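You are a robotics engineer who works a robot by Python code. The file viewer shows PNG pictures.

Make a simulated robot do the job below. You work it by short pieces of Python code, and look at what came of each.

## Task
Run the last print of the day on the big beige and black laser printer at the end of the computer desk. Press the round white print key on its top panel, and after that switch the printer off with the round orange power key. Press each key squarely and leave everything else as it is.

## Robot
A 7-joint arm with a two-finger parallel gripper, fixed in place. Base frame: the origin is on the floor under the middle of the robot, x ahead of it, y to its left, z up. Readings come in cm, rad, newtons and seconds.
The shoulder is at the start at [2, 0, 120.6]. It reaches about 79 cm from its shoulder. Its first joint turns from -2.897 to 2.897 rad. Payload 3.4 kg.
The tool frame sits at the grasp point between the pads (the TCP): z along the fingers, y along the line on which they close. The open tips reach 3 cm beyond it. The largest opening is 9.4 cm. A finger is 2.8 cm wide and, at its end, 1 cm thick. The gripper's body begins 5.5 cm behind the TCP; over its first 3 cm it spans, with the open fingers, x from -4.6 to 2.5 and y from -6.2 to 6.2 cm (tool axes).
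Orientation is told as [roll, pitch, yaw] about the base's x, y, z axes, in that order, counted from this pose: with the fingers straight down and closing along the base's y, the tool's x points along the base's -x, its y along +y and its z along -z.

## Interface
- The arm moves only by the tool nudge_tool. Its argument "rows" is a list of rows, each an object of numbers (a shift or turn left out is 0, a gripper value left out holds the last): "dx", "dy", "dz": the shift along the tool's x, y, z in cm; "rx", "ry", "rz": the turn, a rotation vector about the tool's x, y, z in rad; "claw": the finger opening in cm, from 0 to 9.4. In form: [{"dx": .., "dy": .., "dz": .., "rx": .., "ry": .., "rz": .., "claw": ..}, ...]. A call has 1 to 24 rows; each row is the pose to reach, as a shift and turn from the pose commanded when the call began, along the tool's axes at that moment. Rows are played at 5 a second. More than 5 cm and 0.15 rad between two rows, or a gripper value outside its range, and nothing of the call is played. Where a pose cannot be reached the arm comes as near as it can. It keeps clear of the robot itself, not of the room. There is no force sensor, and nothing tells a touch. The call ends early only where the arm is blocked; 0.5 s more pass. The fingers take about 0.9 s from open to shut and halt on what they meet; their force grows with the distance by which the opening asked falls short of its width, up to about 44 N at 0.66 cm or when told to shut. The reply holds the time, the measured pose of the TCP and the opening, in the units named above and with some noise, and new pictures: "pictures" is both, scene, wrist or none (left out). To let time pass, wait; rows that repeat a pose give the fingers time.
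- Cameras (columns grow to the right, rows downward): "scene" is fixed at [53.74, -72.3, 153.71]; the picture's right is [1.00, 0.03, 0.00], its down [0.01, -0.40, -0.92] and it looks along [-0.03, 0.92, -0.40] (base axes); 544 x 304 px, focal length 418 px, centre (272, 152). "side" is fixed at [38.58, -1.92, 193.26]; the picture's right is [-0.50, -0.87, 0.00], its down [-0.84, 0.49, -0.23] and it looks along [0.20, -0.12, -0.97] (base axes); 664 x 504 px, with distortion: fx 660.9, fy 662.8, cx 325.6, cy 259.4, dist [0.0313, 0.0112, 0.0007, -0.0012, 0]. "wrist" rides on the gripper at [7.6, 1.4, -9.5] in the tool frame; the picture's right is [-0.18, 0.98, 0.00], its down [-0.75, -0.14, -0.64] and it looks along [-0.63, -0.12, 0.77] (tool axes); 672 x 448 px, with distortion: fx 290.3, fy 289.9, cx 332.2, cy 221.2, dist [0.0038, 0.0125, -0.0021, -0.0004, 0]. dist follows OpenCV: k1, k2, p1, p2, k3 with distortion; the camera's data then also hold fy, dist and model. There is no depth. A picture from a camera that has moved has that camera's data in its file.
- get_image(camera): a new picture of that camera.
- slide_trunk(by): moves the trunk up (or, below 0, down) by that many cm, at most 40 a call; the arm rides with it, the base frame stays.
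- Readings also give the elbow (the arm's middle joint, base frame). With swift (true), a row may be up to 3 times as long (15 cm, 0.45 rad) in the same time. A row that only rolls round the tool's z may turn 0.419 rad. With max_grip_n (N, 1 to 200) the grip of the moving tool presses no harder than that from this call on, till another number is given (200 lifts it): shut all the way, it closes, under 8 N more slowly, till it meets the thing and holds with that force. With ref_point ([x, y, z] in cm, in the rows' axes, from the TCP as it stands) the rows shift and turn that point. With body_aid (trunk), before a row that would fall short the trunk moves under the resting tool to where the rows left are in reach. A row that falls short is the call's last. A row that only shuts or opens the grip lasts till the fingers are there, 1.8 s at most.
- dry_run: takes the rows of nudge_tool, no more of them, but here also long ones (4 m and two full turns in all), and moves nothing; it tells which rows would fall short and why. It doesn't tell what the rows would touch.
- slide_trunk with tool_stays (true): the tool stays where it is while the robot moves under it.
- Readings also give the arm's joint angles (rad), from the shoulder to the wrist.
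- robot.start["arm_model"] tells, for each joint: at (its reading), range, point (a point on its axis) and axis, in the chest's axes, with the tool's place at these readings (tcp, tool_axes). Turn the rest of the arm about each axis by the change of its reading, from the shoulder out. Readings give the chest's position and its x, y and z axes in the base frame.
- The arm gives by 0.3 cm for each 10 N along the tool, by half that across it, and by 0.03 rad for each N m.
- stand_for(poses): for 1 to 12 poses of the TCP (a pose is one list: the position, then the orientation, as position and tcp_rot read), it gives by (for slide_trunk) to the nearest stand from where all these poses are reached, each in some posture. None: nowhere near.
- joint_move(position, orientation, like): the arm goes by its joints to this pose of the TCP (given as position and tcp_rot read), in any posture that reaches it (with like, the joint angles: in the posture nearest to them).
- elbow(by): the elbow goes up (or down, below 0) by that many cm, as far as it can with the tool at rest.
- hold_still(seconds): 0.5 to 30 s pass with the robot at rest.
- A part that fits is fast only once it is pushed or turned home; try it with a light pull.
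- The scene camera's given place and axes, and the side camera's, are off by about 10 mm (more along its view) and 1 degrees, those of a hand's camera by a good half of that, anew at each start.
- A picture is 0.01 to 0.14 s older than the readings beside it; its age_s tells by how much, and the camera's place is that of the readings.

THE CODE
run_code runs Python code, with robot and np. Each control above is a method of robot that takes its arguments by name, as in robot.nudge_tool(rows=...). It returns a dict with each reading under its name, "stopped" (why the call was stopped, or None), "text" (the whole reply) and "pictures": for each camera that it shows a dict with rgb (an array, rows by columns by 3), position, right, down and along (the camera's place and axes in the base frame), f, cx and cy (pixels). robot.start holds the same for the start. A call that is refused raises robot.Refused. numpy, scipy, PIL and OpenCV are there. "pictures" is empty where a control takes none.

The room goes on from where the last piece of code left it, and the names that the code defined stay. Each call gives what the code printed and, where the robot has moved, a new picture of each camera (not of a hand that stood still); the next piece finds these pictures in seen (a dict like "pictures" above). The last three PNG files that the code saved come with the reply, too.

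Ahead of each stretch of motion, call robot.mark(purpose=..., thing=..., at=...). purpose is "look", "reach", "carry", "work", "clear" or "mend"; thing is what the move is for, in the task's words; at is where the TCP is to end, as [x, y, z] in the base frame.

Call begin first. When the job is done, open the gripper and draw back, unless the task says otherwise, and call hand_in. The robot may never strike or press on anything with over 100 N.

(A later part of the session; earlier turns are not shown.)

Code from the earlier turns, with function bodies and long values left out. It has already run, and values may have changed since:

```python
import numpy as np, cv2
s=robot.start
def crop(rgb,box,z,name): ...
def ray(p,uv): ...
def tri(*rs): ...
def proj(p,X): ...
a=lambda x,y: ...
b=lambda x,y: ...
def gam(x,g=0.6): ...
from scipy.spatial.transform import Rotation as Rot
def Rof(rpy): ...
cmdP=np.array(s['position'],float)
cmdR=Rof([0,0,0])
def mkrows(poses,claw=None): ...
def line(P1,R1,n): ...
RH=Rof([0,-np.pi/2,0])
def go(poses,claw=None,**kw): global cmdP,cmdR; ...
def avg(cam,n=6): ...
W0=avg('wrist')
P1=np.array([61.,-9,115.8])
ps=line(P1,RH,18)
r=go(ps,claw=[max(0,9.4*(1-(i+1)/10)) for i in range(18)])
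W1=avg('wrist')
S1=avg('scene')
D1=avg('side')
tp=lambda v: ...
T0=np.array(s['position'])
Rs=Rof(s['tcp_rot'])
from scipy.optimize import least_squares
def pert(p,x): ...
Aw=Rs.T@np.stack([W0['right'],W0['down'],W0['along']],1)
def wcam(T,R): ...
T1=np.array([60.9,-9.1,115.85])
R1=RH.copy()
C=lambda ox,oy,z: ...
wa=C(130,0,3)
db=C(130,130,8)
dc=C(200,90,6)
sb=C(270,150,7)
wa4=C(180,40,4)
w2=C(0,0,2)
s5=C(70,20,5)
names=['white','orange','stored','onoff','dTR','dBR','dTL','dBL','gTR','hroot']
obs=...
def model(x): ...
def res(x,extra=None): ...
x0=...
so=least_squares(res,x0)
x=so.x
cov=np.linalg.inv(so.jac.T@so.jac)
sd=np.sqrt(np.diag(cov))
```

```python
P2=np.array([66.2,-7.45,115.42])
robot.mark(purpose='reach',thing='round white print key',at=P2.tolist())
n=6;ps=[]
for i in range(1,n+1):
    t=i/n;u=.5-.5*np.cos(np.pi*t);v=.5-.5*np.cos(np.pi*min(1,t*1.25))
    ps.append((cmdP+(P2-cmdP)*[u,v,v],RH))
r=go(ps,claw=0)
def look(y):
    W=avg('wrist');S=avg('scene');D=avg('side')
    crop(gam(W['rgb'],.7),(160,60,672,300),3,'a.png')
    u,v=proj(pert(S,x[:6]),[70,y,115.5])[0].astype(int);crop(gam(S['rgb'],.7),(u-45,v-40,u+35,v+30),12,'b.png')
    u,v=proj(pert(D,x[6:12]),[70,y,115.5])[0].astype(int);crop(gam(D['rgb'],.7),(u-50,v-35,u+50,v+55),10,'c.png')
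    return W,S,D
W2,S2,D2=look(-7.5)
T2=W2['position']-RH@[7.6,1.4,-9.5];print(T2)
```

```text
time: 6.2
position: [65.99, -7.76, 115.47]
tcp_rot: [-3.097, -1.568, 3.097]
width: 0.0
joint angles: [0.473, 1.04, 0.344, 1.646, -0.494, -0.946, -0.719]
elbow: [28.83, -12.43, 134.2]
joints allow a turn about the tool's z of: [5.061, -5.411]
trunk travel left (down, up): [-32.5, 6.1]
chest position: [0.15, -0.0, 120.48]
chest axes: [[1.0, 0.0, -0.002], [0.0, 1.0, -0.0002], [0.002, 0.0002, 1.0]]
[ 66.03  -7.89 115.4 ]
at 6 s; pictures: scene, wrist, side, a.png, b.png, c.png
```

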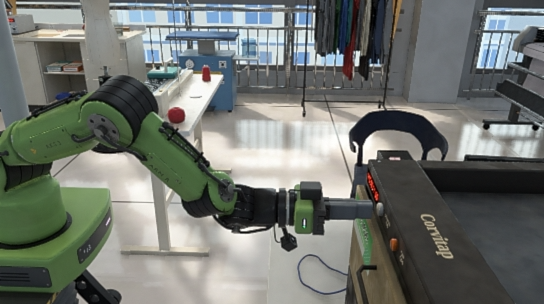

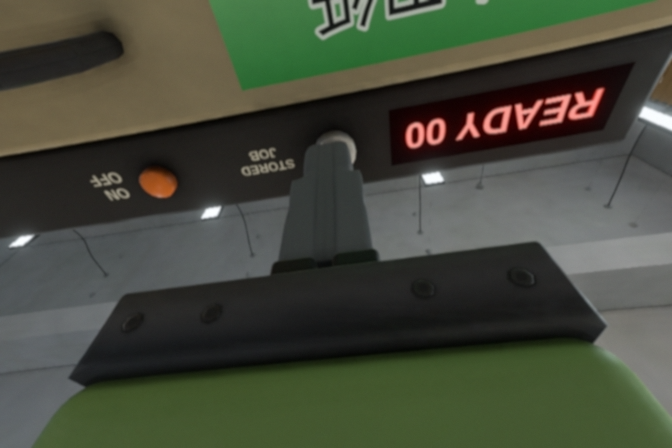

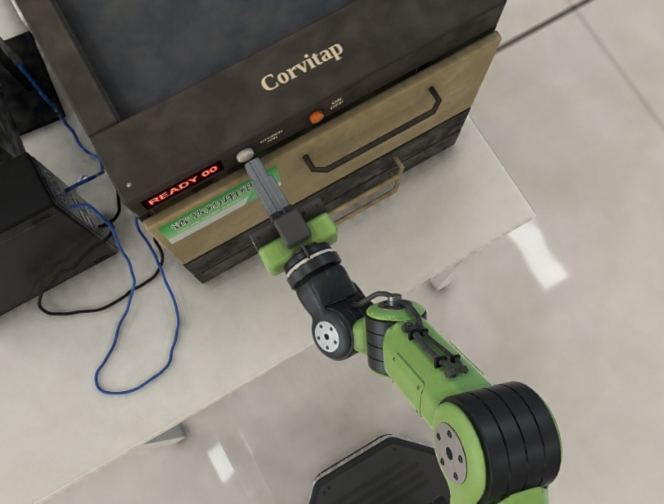

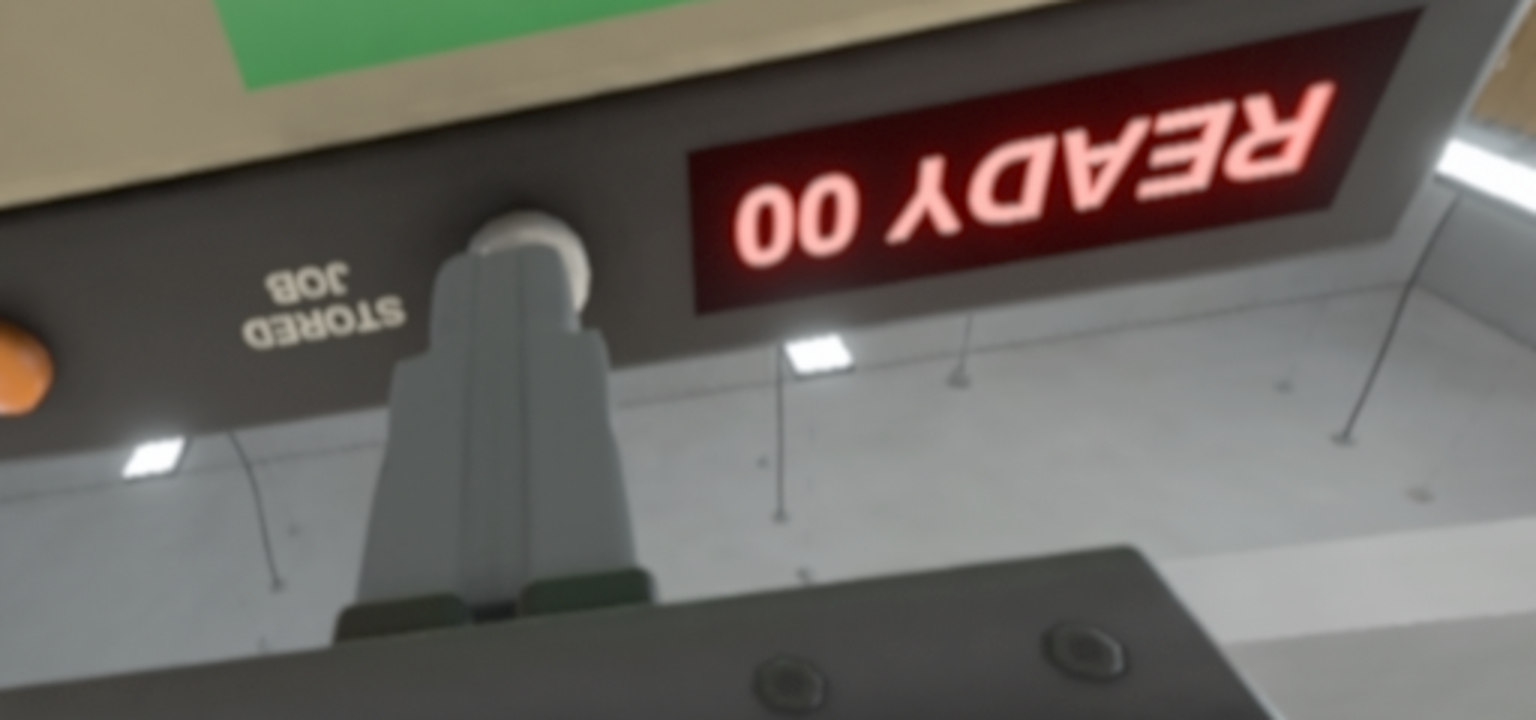

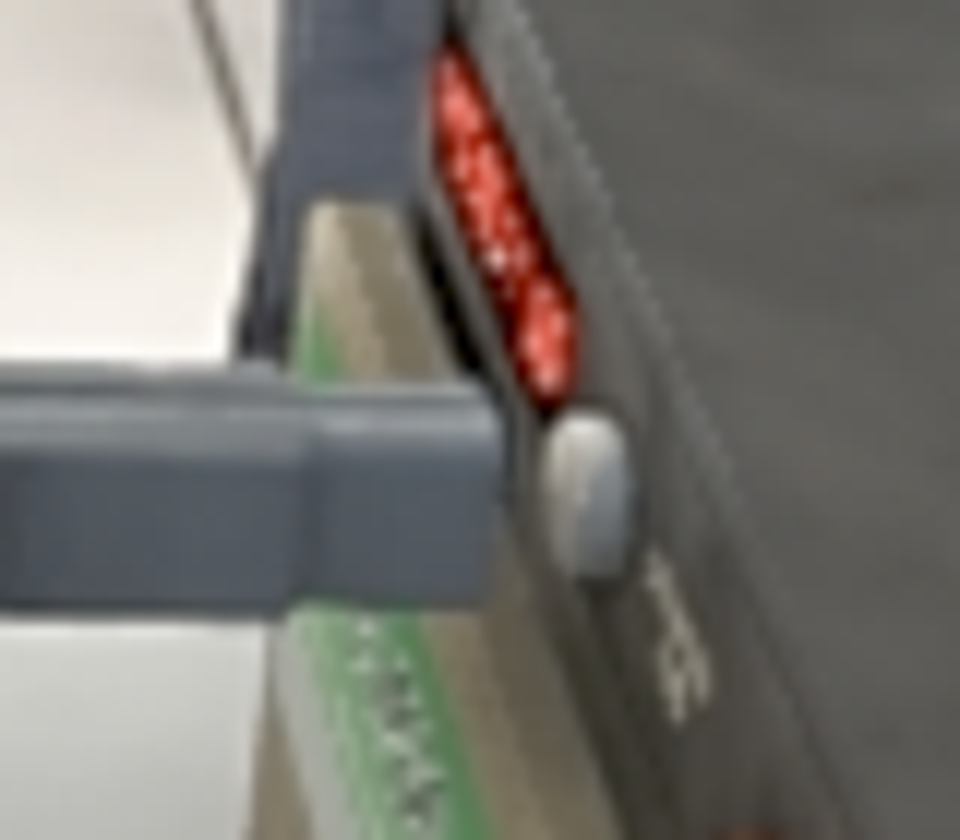

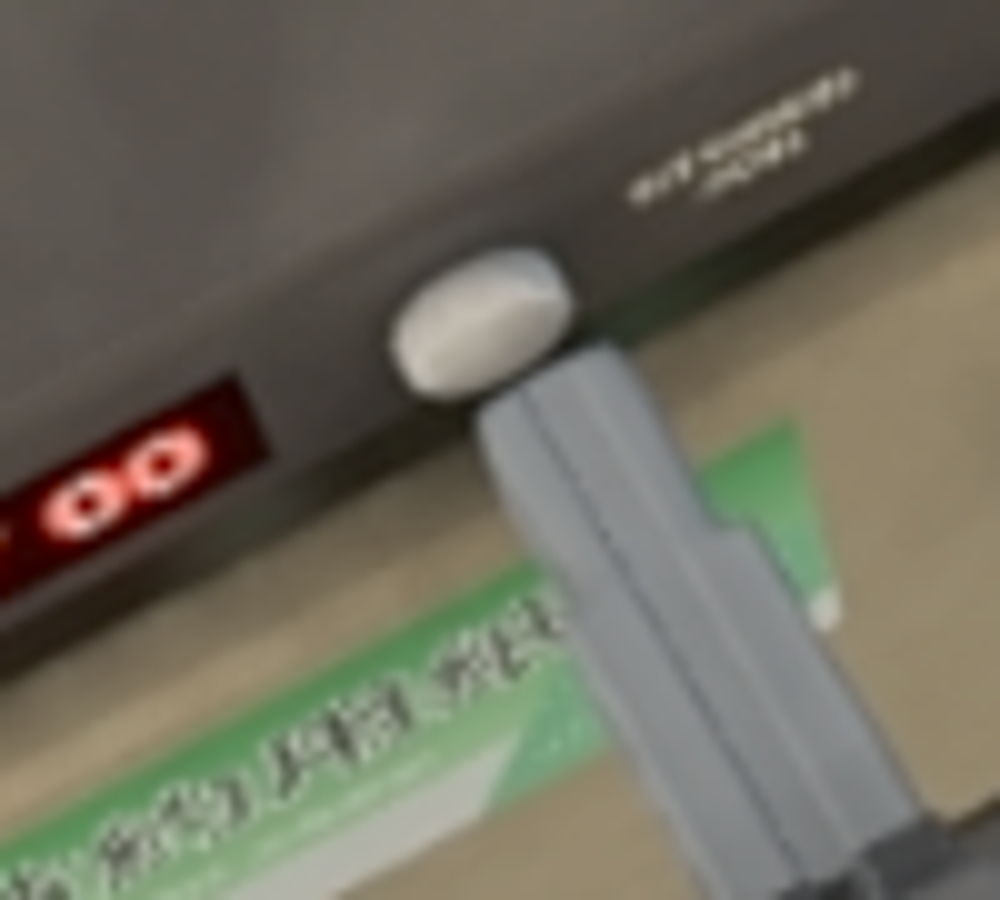

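```python
wb=C(160,60,3)
u,v=proj(pert(S2,x[:6]),[70,-7.5,115.5])[0].astype(int);s12=C(u-45,v-40,12)
u,v=proj(pert(D2,x[6:12]),[70,-7.5,115.5])[0].astype(int);d10=C(u-50,v-35,10)
def extra(x,cams,P):
    T=x[53:56];R=RH@Rot.from_rotvec(x[56:59]).as_matrix();hw,th,L=x[48:51]
    out=list((T-[66.0,-7.72,115.45])/.12)+list(x[56:59]/.004)
    W=pert(wcam(T,R),x[12:18])
    for n,uv,sg in [('dTR',wb(696,315),.5),('dBR',wb(687,154),.5),('dTL',wb(1331,205),.5),('dBL',wb(1424,6),.5),('gTR',wb(247,91),.5),('stored',wb(318,305),1),('orange',np.array([157.5,181.5]),1)]:
        out+=list((proj(W,P[n])[0]-uv)/sg)
    f=lambda c,v,uv,sg:list((proj(cams[c],T+R@np.array(v))[0]-uv)/sg)
    out+=f('D',(-hw,0,L),d10(548,368),.8)+f('S',(hw,-th,L),s12(497,607),.7)+f('S',(-hw,th,L),s12(495,387),.7)
    return out
so2=least_squares(lambda z:res(z,extra),np.r_[x,66,-7.7,115.45,0,0,0]);x2=so2.x
print(so2.cost*2,x2[48:])
for i,n in enumerate(names): print(n,x2[18+3*i:21+3*i],x2[18+3*i:21+3*i]-x2[53:56])
print(so2.fun[-32:].round(1))
```

```text
23.591402659902666 [  1.375   0.866   2.993  70.948   0.002  66.029  -7.724 115.52   -0.002   0.      0.   ]
white [ 70.544  -7.47  115.429] [ 4.515  0.255 -0.091]
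orange [ 70.561 -17.698 115.423] [ 4.532 -9.974 -0.097]
stored [ 70.949 -11.422 115.474] [ 4.92  -3.698 -0.046]
onoff [ 70.927 -20.818 115.37 ] [  4.898 -13.094  -0.15 ]
dTR [ 70.942  -4.496 116.954] [4.913 3.228 1.434]
dBR [ 70.955  -4.484 113.915] [ 4.927  3.241 -1.605]
dTL [ 70.983   6.323 116.949] [ 4.955 14.047  1.429]
dBL [ 70.98    6.331 113.914] [ 4.951 14.056 -1.606]
gTR [ 69.098 -10.653 111.267] [ 3.07  -2.928 -4.253]
hroot [ 69.163 -14.897 108.891] [ 3.134 -7.173 -6.628]
[ 0.   0.2  0.  -0.4 -0.3  0.1  0.2 -0.   0.6 -0.4  0.1  0.1  0.  -0.3  0.2 -0.8  0.2  0.2  0.1  0.3 -0.1  0.2 -0.4  0.3  0.1  0.5 -0.4  0.7 -0.6
  0.5 -0.6 -0.1]
at 6 s; pictures: none, as the robot has not moved
```

```python
yW,zK=-7.2,115.34
robot.mark(purpose='work',thing='round white print key',at=[67.65,-7.47,115.43])
r=go([(np.array([xx,yy,zK]),RH) for xx,yy in [(66.6,-7.27),(67.05,yW),(67.4,yW),(67.65,yW),(67.82,yW)]],claw=0,pictures='both')
crop(gam(r['pictures']['wrist']['rgb'],.7),(160,60,672,300),3,'a.png')
crop(gam(r['pictures']['scene']['rgb'],.7),(u0:=332,169,412,239),12,'b.png')
```

```text
time: 7.4
position: [67.49, -7.41, 115.44]
tcp_rot: [-2.686, -1.569, 2.685]
width: 0.0
joint angles: [0.454, 1.068, 0.372, 1.569, -0.422, -0.908, -0.675]
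elbow: [29.21, -11.73, 133.27]
joints allow a turn about the tool's z of: [5.236, -5.411]
trunk travel left (down, up): [-32.5, 6.1]
chest position: [0.08, -0.0, 120.48]
chest axes: [[1.0, -0.0001, -0.0014], [0.0001, 1.0, -0.0001], [0.0014, 0.0001, 1.0]]
at 7 s; pictures: scene, wrist, side, a.png, b.png
```

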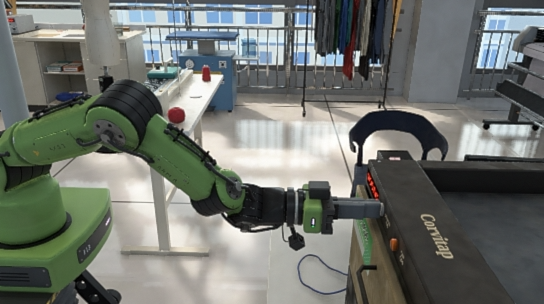

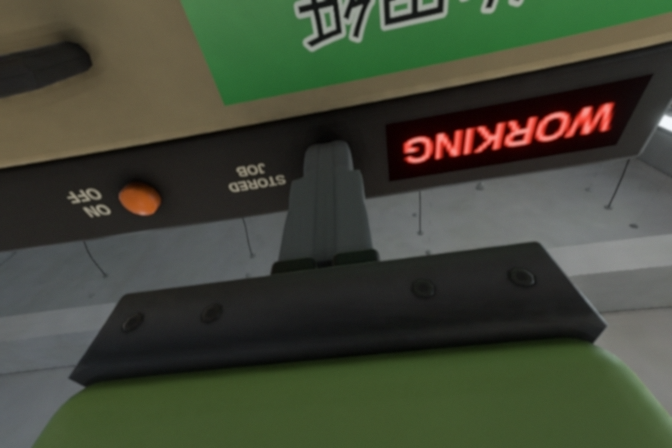

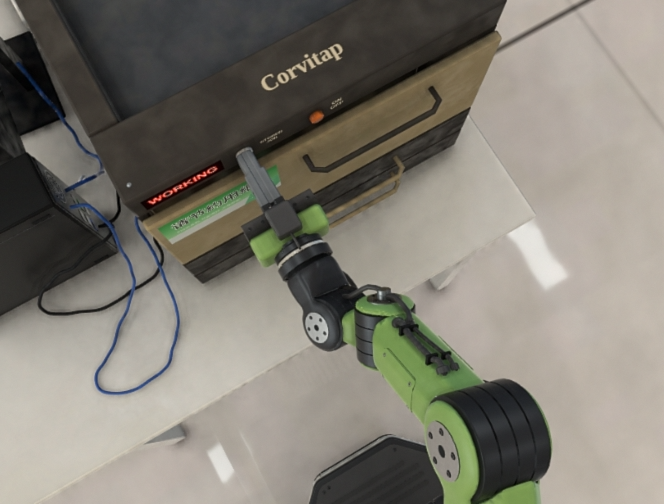

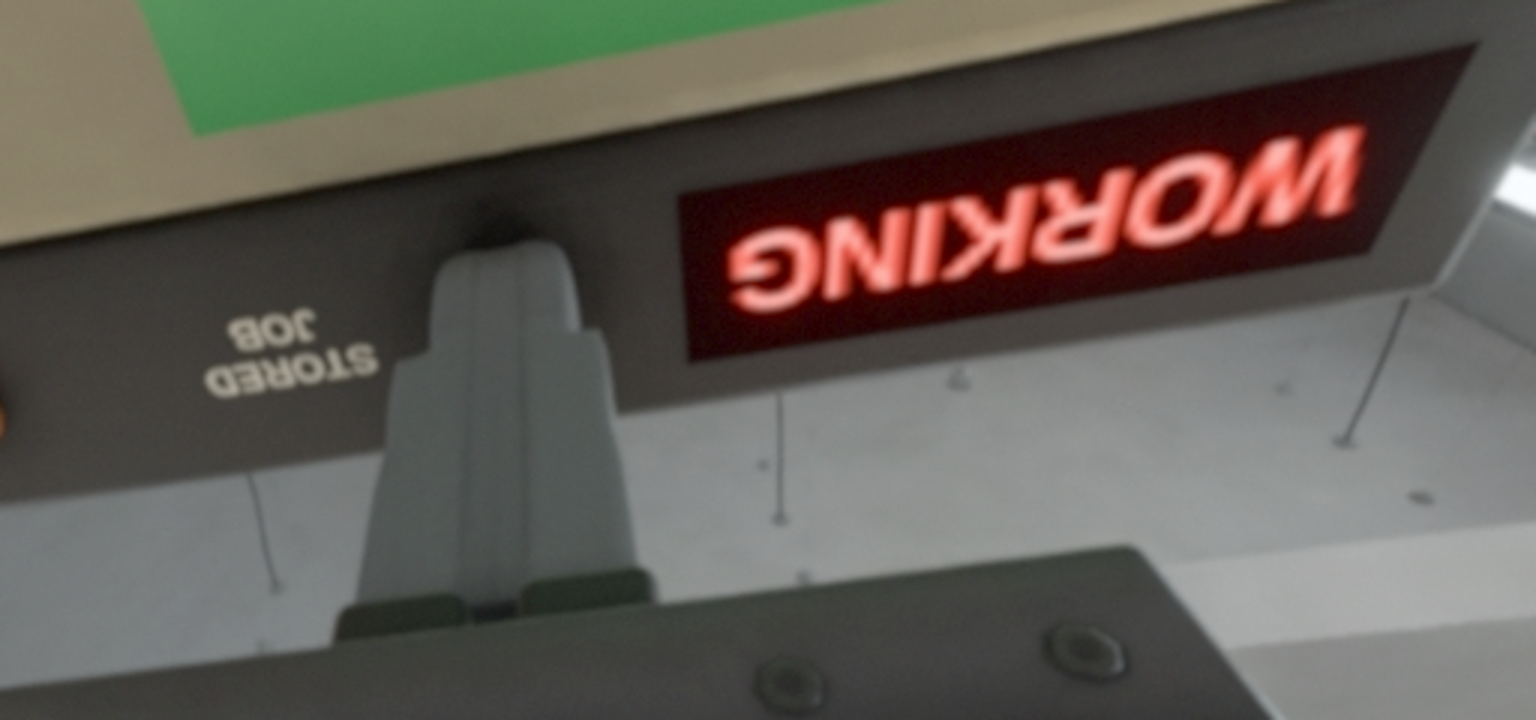

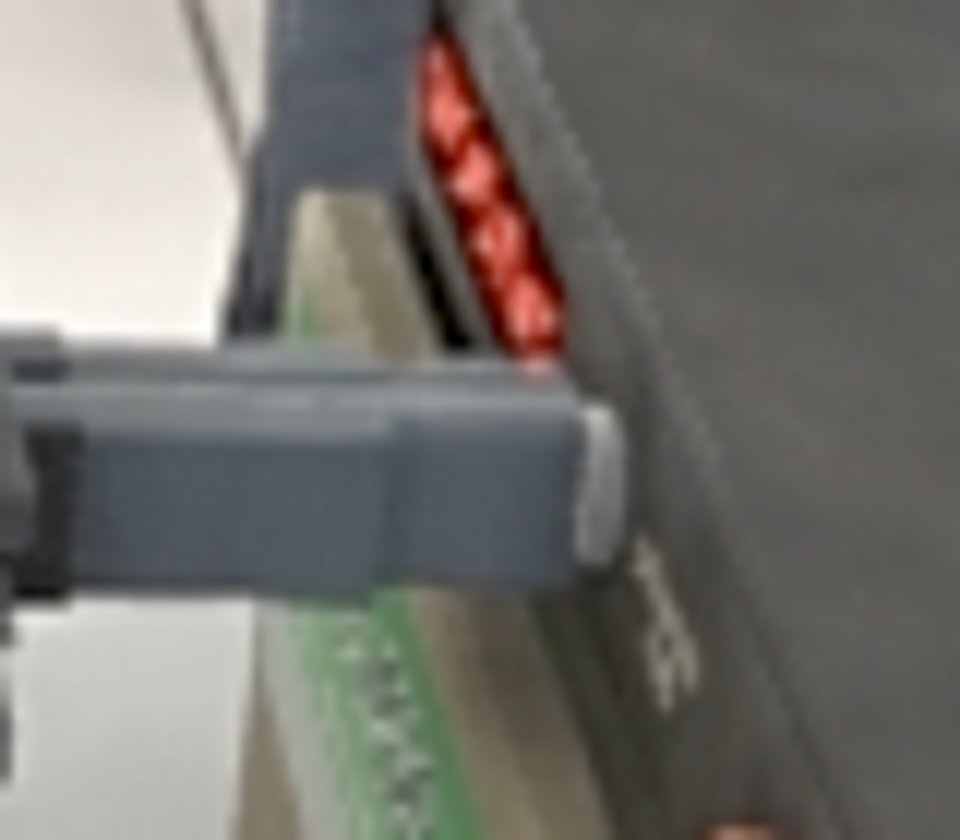

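```python
yO=yW-10.23
robot.mark(purpose='clear',thing='round white print key',at=[65.3,-7.47,115.43])
r=go([(np.array([xx,yW,zK]),RH) for xx in [67.3,66.4,65.5]],claw=0)
robot.mark(purpose='reach',thing='round orange power key',at=[65.8,-17.7,115.43])
n=8;ps=[]
for i in range(1,n+1):
    t=i/n;u=.5-.5*np.cos(np.pi*t)
    ps.append((np.array([65.5+.5*t-.9*np.sin(np.pi*t),yW+(yO-yW)*u,zK]),RH))
r=go(ps,claw=0)
W3,S3,D3=look(-17.7)
```

```text
time: 8.4
position: [65.63, -7.22, 115.39]
tcp_rot: [-2.915, -1.569, 2.914]
width: 0.0
joint angles: [0.466, 1.031, 0.337, 1.676, -0.503, -0.97, -0.724]
elbow: [28.66, -12.14, 134.27]
joints allow a turn about the tool's z of: [5.061, -5.411]
trunk travel left (down, up): [-32.5, 6.1]
chest position: [0.12, -0.0, 120.48]
chest axes: [[1.0, 0.0001, -0.0017], [-0.0001, 1.0, -0.0002], [0.0017, 0.0002, 1.0]]
time: 10.7
position: [65.84, -17.63, 115.35]
tcp_rot: [-2.915, -1.569, 2.914]
width: 0.0
joint angles: [0.599, 1.094, 0.192, 1.459, -0.714, -0.745, -0.724]
elbow: [27.12, -16.36, 132.42]
joints allow a turn about the tool's z of: [5.061, -5.76]
trunk travel left (down, up): [-32.5, 6.1]
chest position: [0.14, -0.04, 120.48]
chest axes: [[1.0, 0.0, -0.0019], [0.0, 1.0, 0.0002], [0.0019, -0.0002, 1.0]]
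at 11 s; pictures: scene, wrist, side, a.png, b.png, c.png
```

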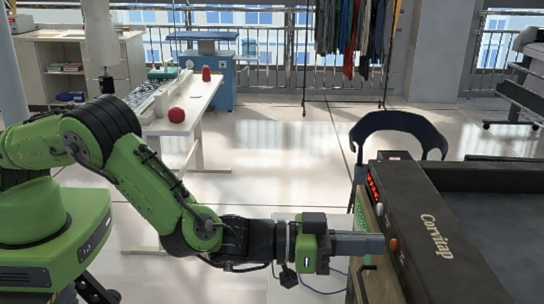

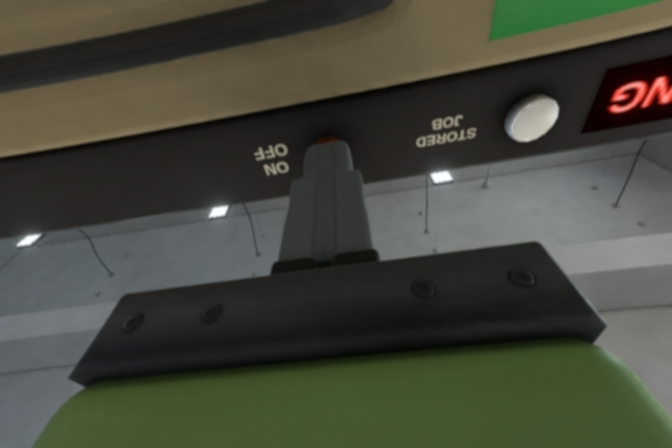

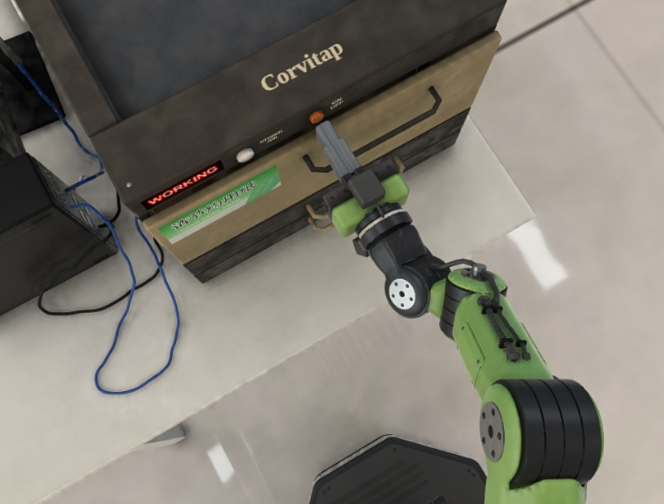

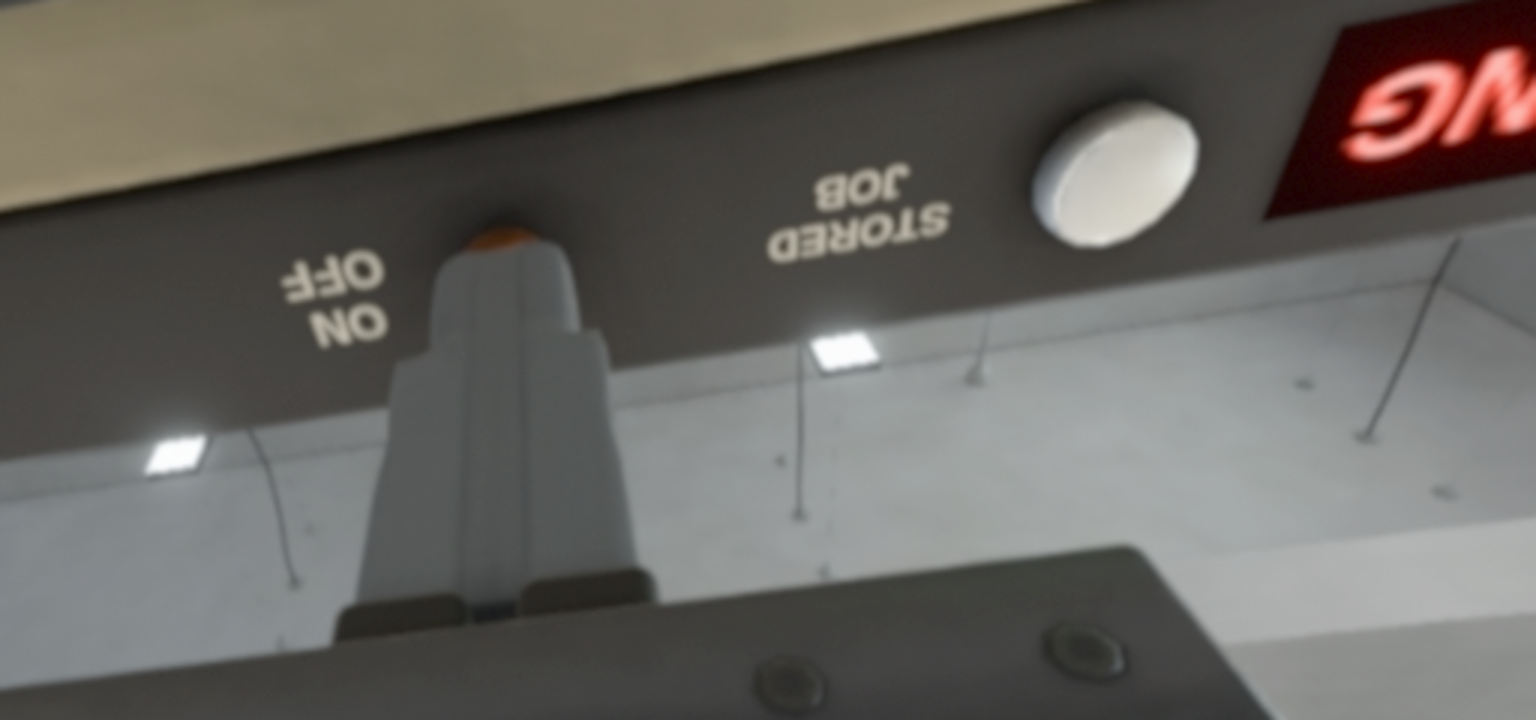

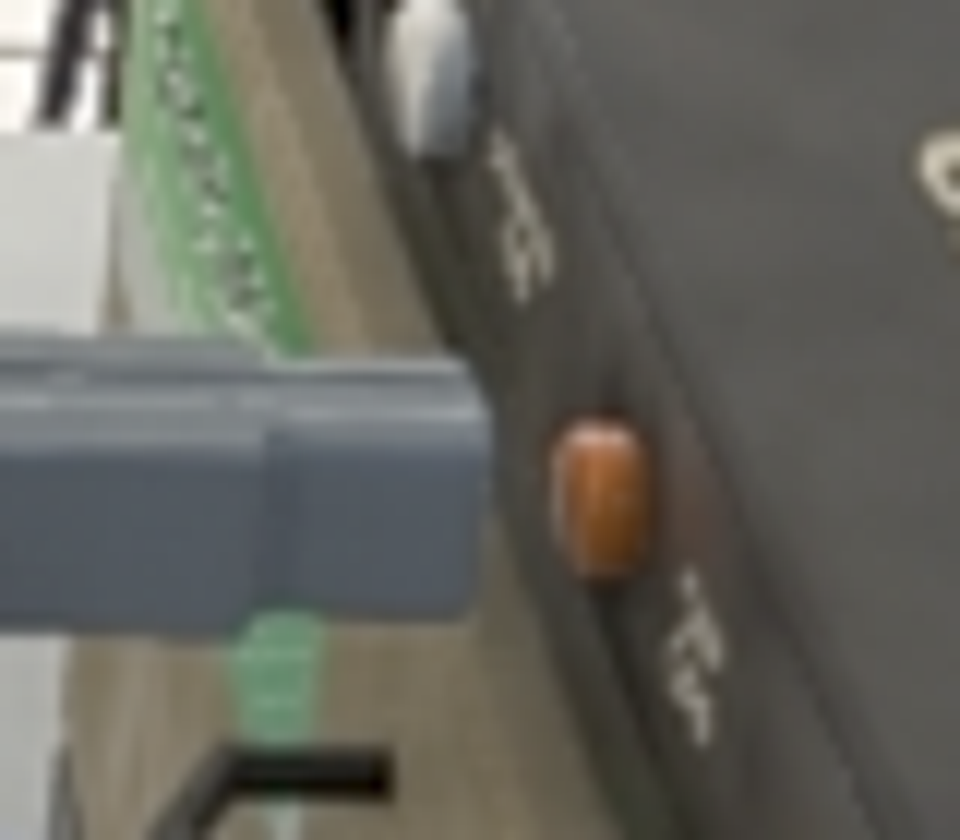

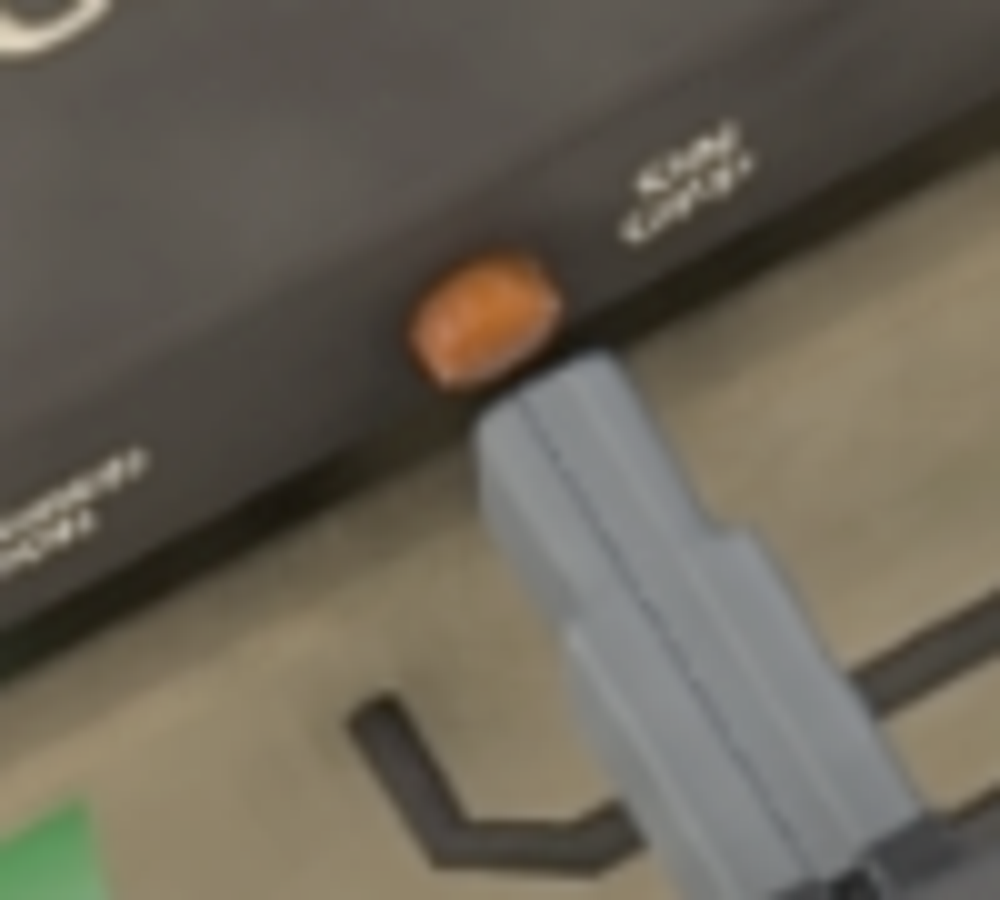

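```python
def disp(rgb): return rgb[158:215,138:228].astype(float)
ref=disp(D3['rgb']);log=[]
for i in range(12):
    h=robot.hold_still(seconds=1.5)
    im=robot.get_image(camera='side')['pictures']['side']['rgb']
    d=(np.abs(disp(im)-ref)[...,0]>60).sum();log.append(disp(im).astype(np.uint8));print(h['time'],d)
    if d>40: break
crop(np.vstack(log[-3:]),(0,0,90,57*len(log[-3:])),6,'a.png')
```

```text
12.2 0
13.7 0
15.2 146
at 15 s; pictures: scene, wrist, side, a.png
```

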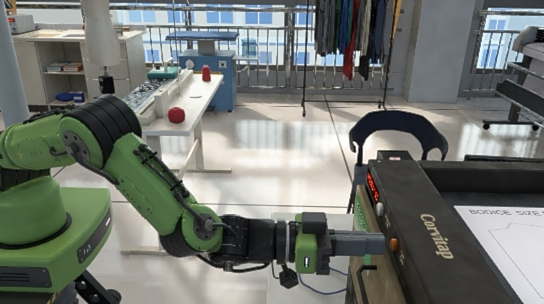

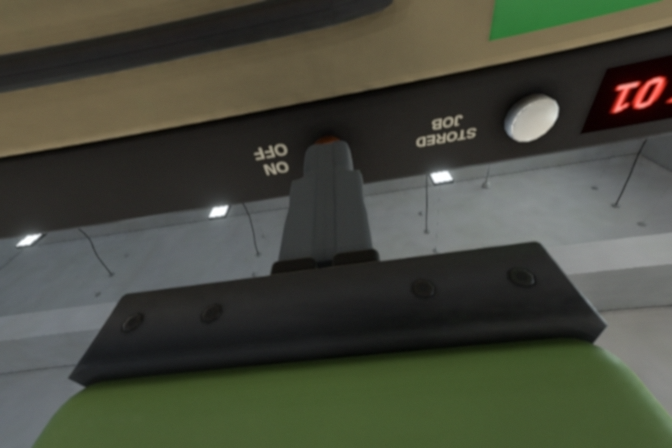

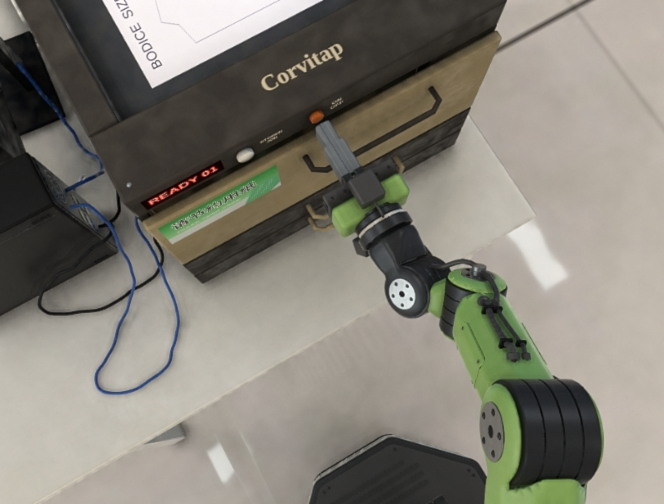

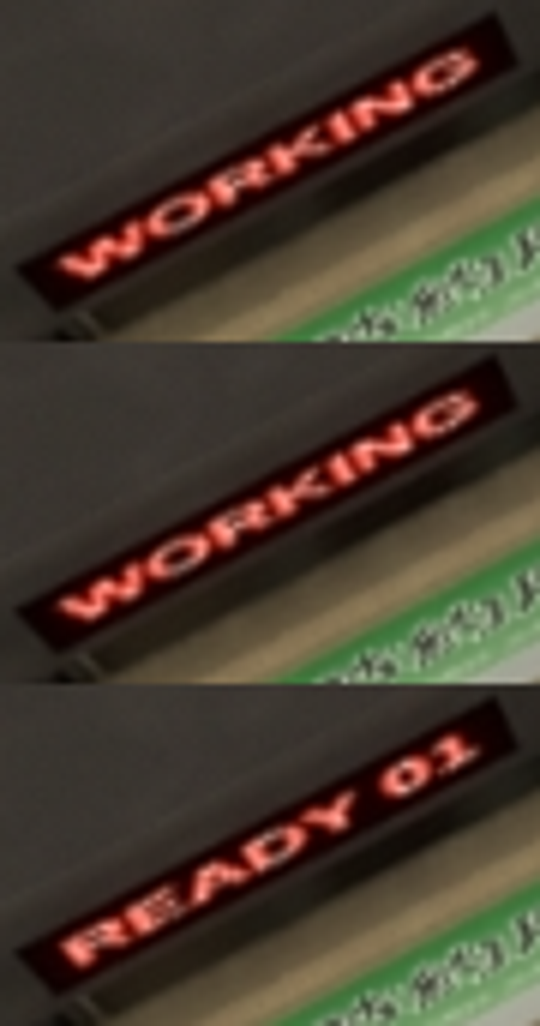

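```python
robot.mark(purpose='work',thing='round orange power key',at=[67.65,-17.7,115.43])
r=go([(np.array([xx,yO,zK]),RH) for xx in [66.5,67.0,67.4,67.65,67.82]],claw=0,pictures='both')
crop(gam(r['pictures']['wrist']['rgb'],.7),(160,60,672,300),3,'a.png')
crop(gam(r['pictures']['scene']['rgb'],.7),(340,160,430,280),8,'b.png')
```

```text
time: 16.6
position: [67.57, -17.63, 115.42]
tcp_rot: [-1.504, -1.571, 1.504]
width: 0.0
joint angles: [0.579, 1.122, 0.213, 1.37, -0.646, -0.702, -0.668]
elbow: [27.92, -16.17, 131.58]
joints allow a turn about the tool's z of: [5.236, -5.585]
trunk travel left (down, up): [-32.5, 6.1]
chest position: [0.09, -0.0, 120.48]
chest axes: [[1.0, 0.0001, -0.0015], [-0.0001, 1.0, -0.0002], [0.0015, 0.0002, 1.0]]
at 17 s; pictures: scene, wrist, side, a.png, b.png
```

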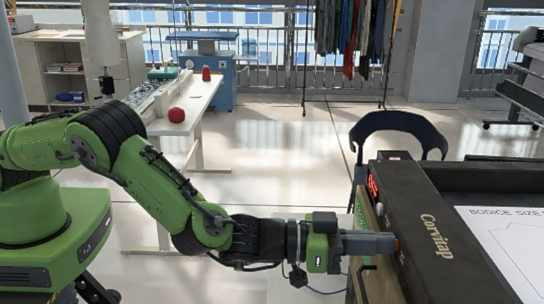

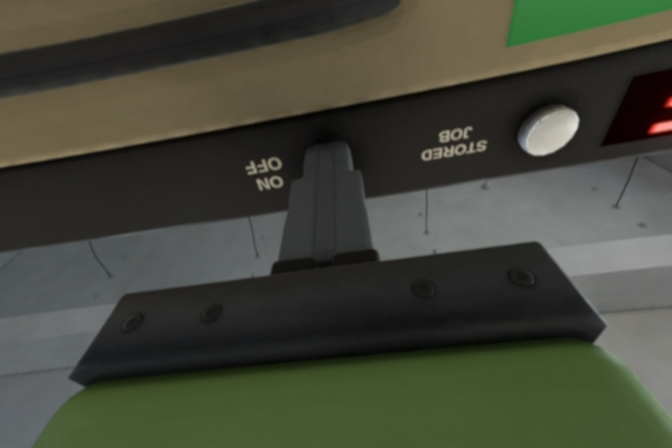

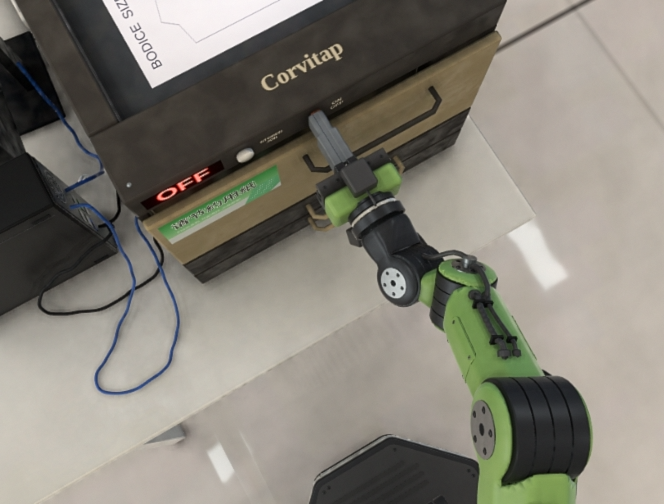

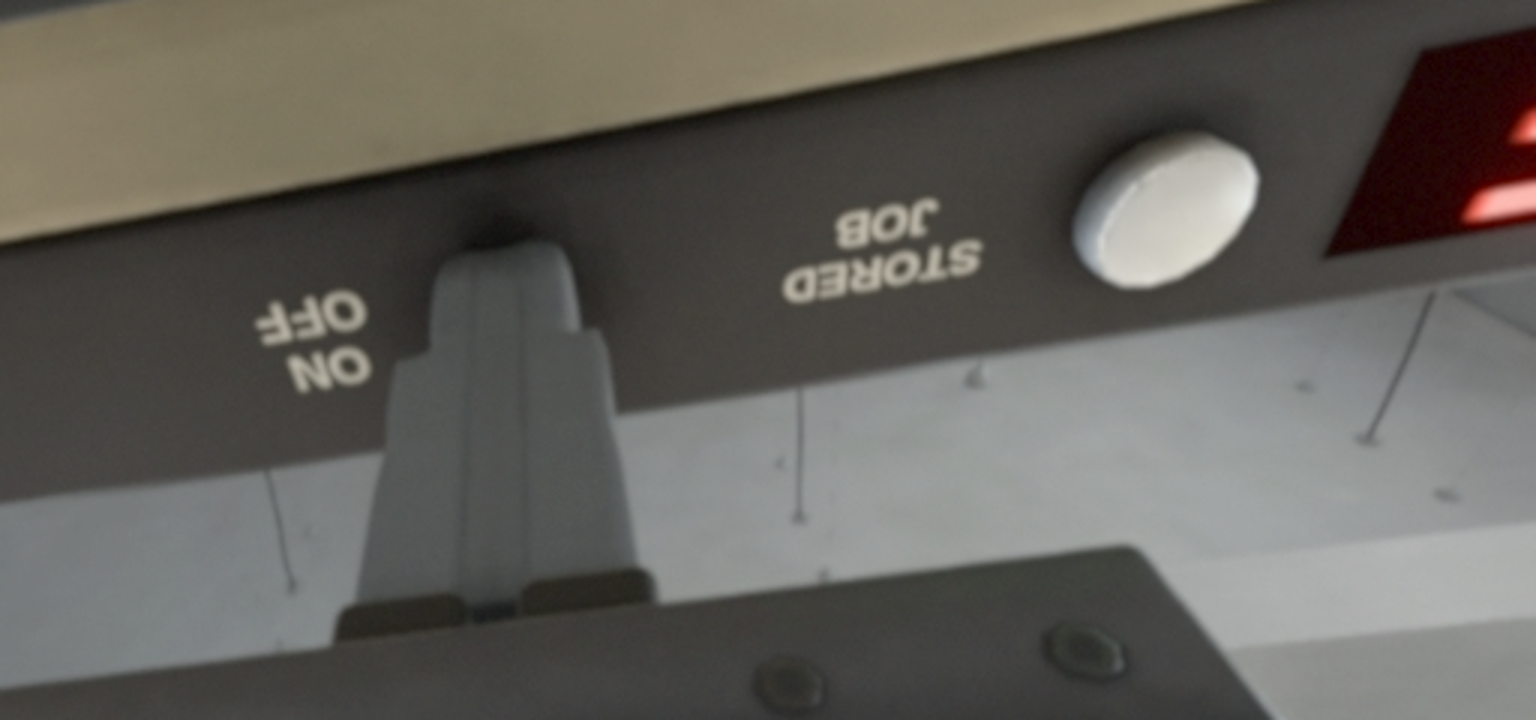

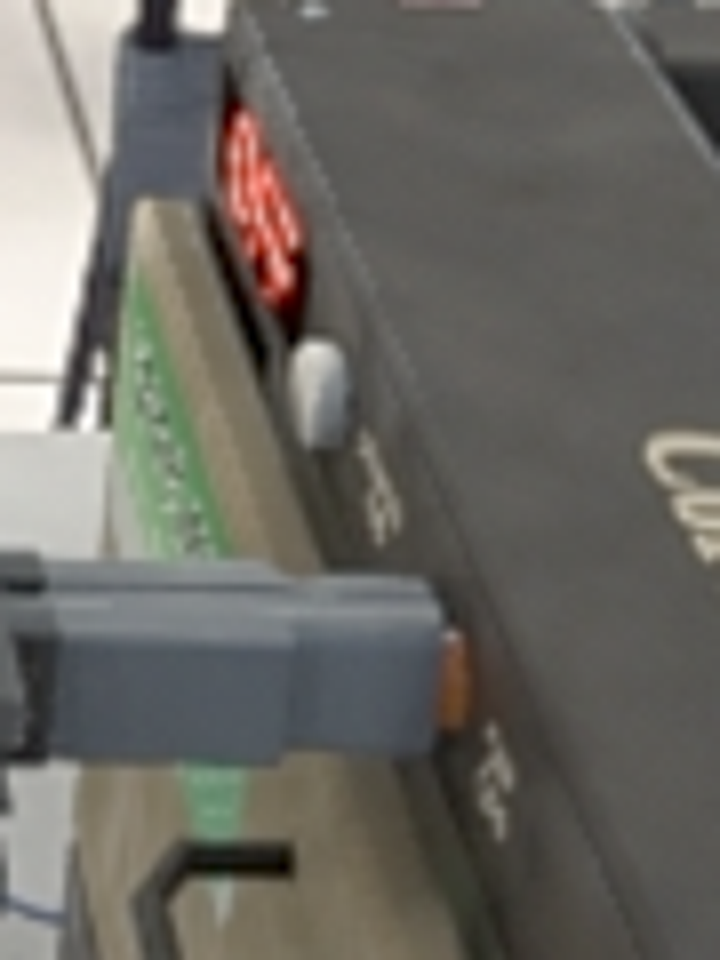

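```python
P4=np.array([54.,yO,zK])
robot.mark(purpose='clear',thing='round orange power key',at=[53.8,-17.7,115.4])
ps=line(P4,RH,9)
r=go(ps,claw=[0,0,0,2,4,6,8,9.4,9.4])
D4=avg('side',3)
crop(gam(D4['rgb'],.8),(60,0,540,300),2,'a.png')
```

```text
time: 18.9
position: [53.91, -17.56, 115.35]
tcp_rot: [0.86, -1.567, -0.858]
width: 9.38
joint angles: [0.852, 1.035, 0.223, 2.007, -1.262, -0.806, -1.41]
elbow: [21.88, -21.42, 134.31]
joints allow a turn about the tool's z of: [4.538, -1.571]
trunk travel left (down, up): [-32.5, 6.1]
chest position: [0.23, -0.03, 120.53]
chest axes: [[1.0, 0.0, -0.0014], [0.0, 1.0, 0.0004], [0.0014, -0.0004, 1.0]]
at 19 s; pictures: scene, wrist, side, a.png
```

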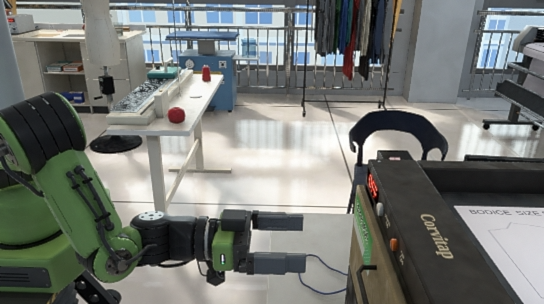

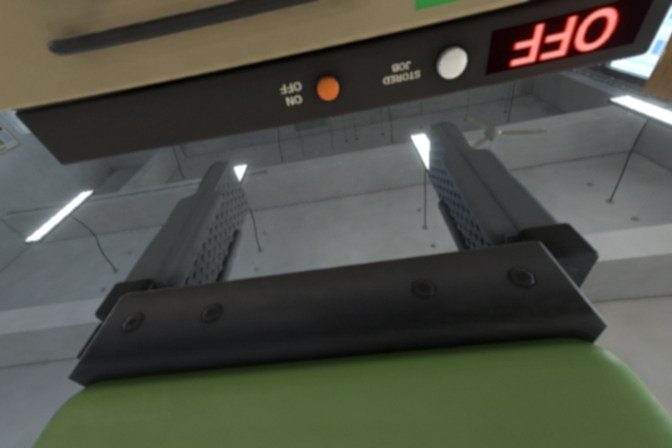

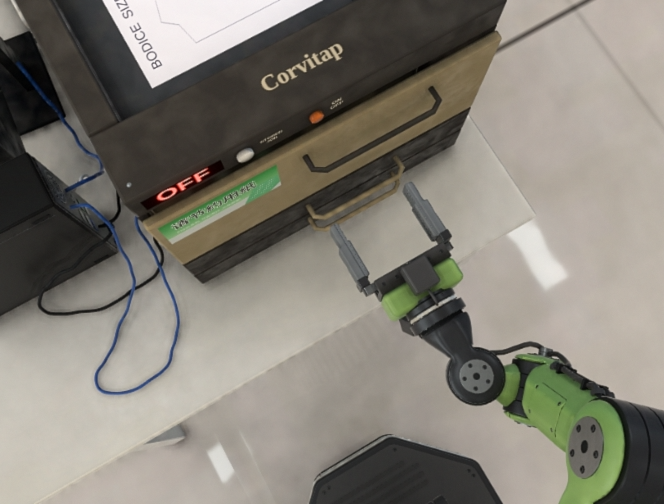

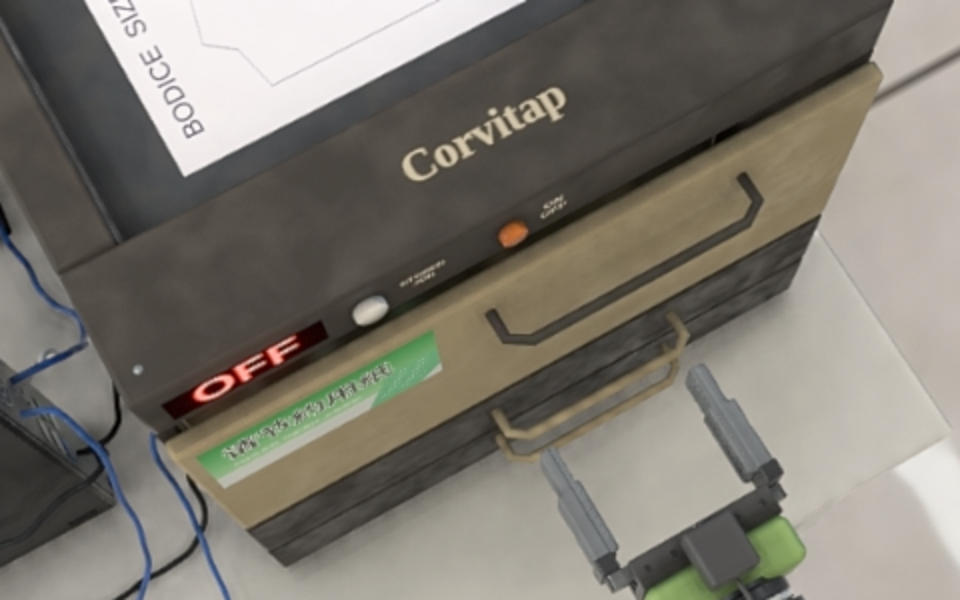

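Request:
hand_in()

```text
Handed in.
```

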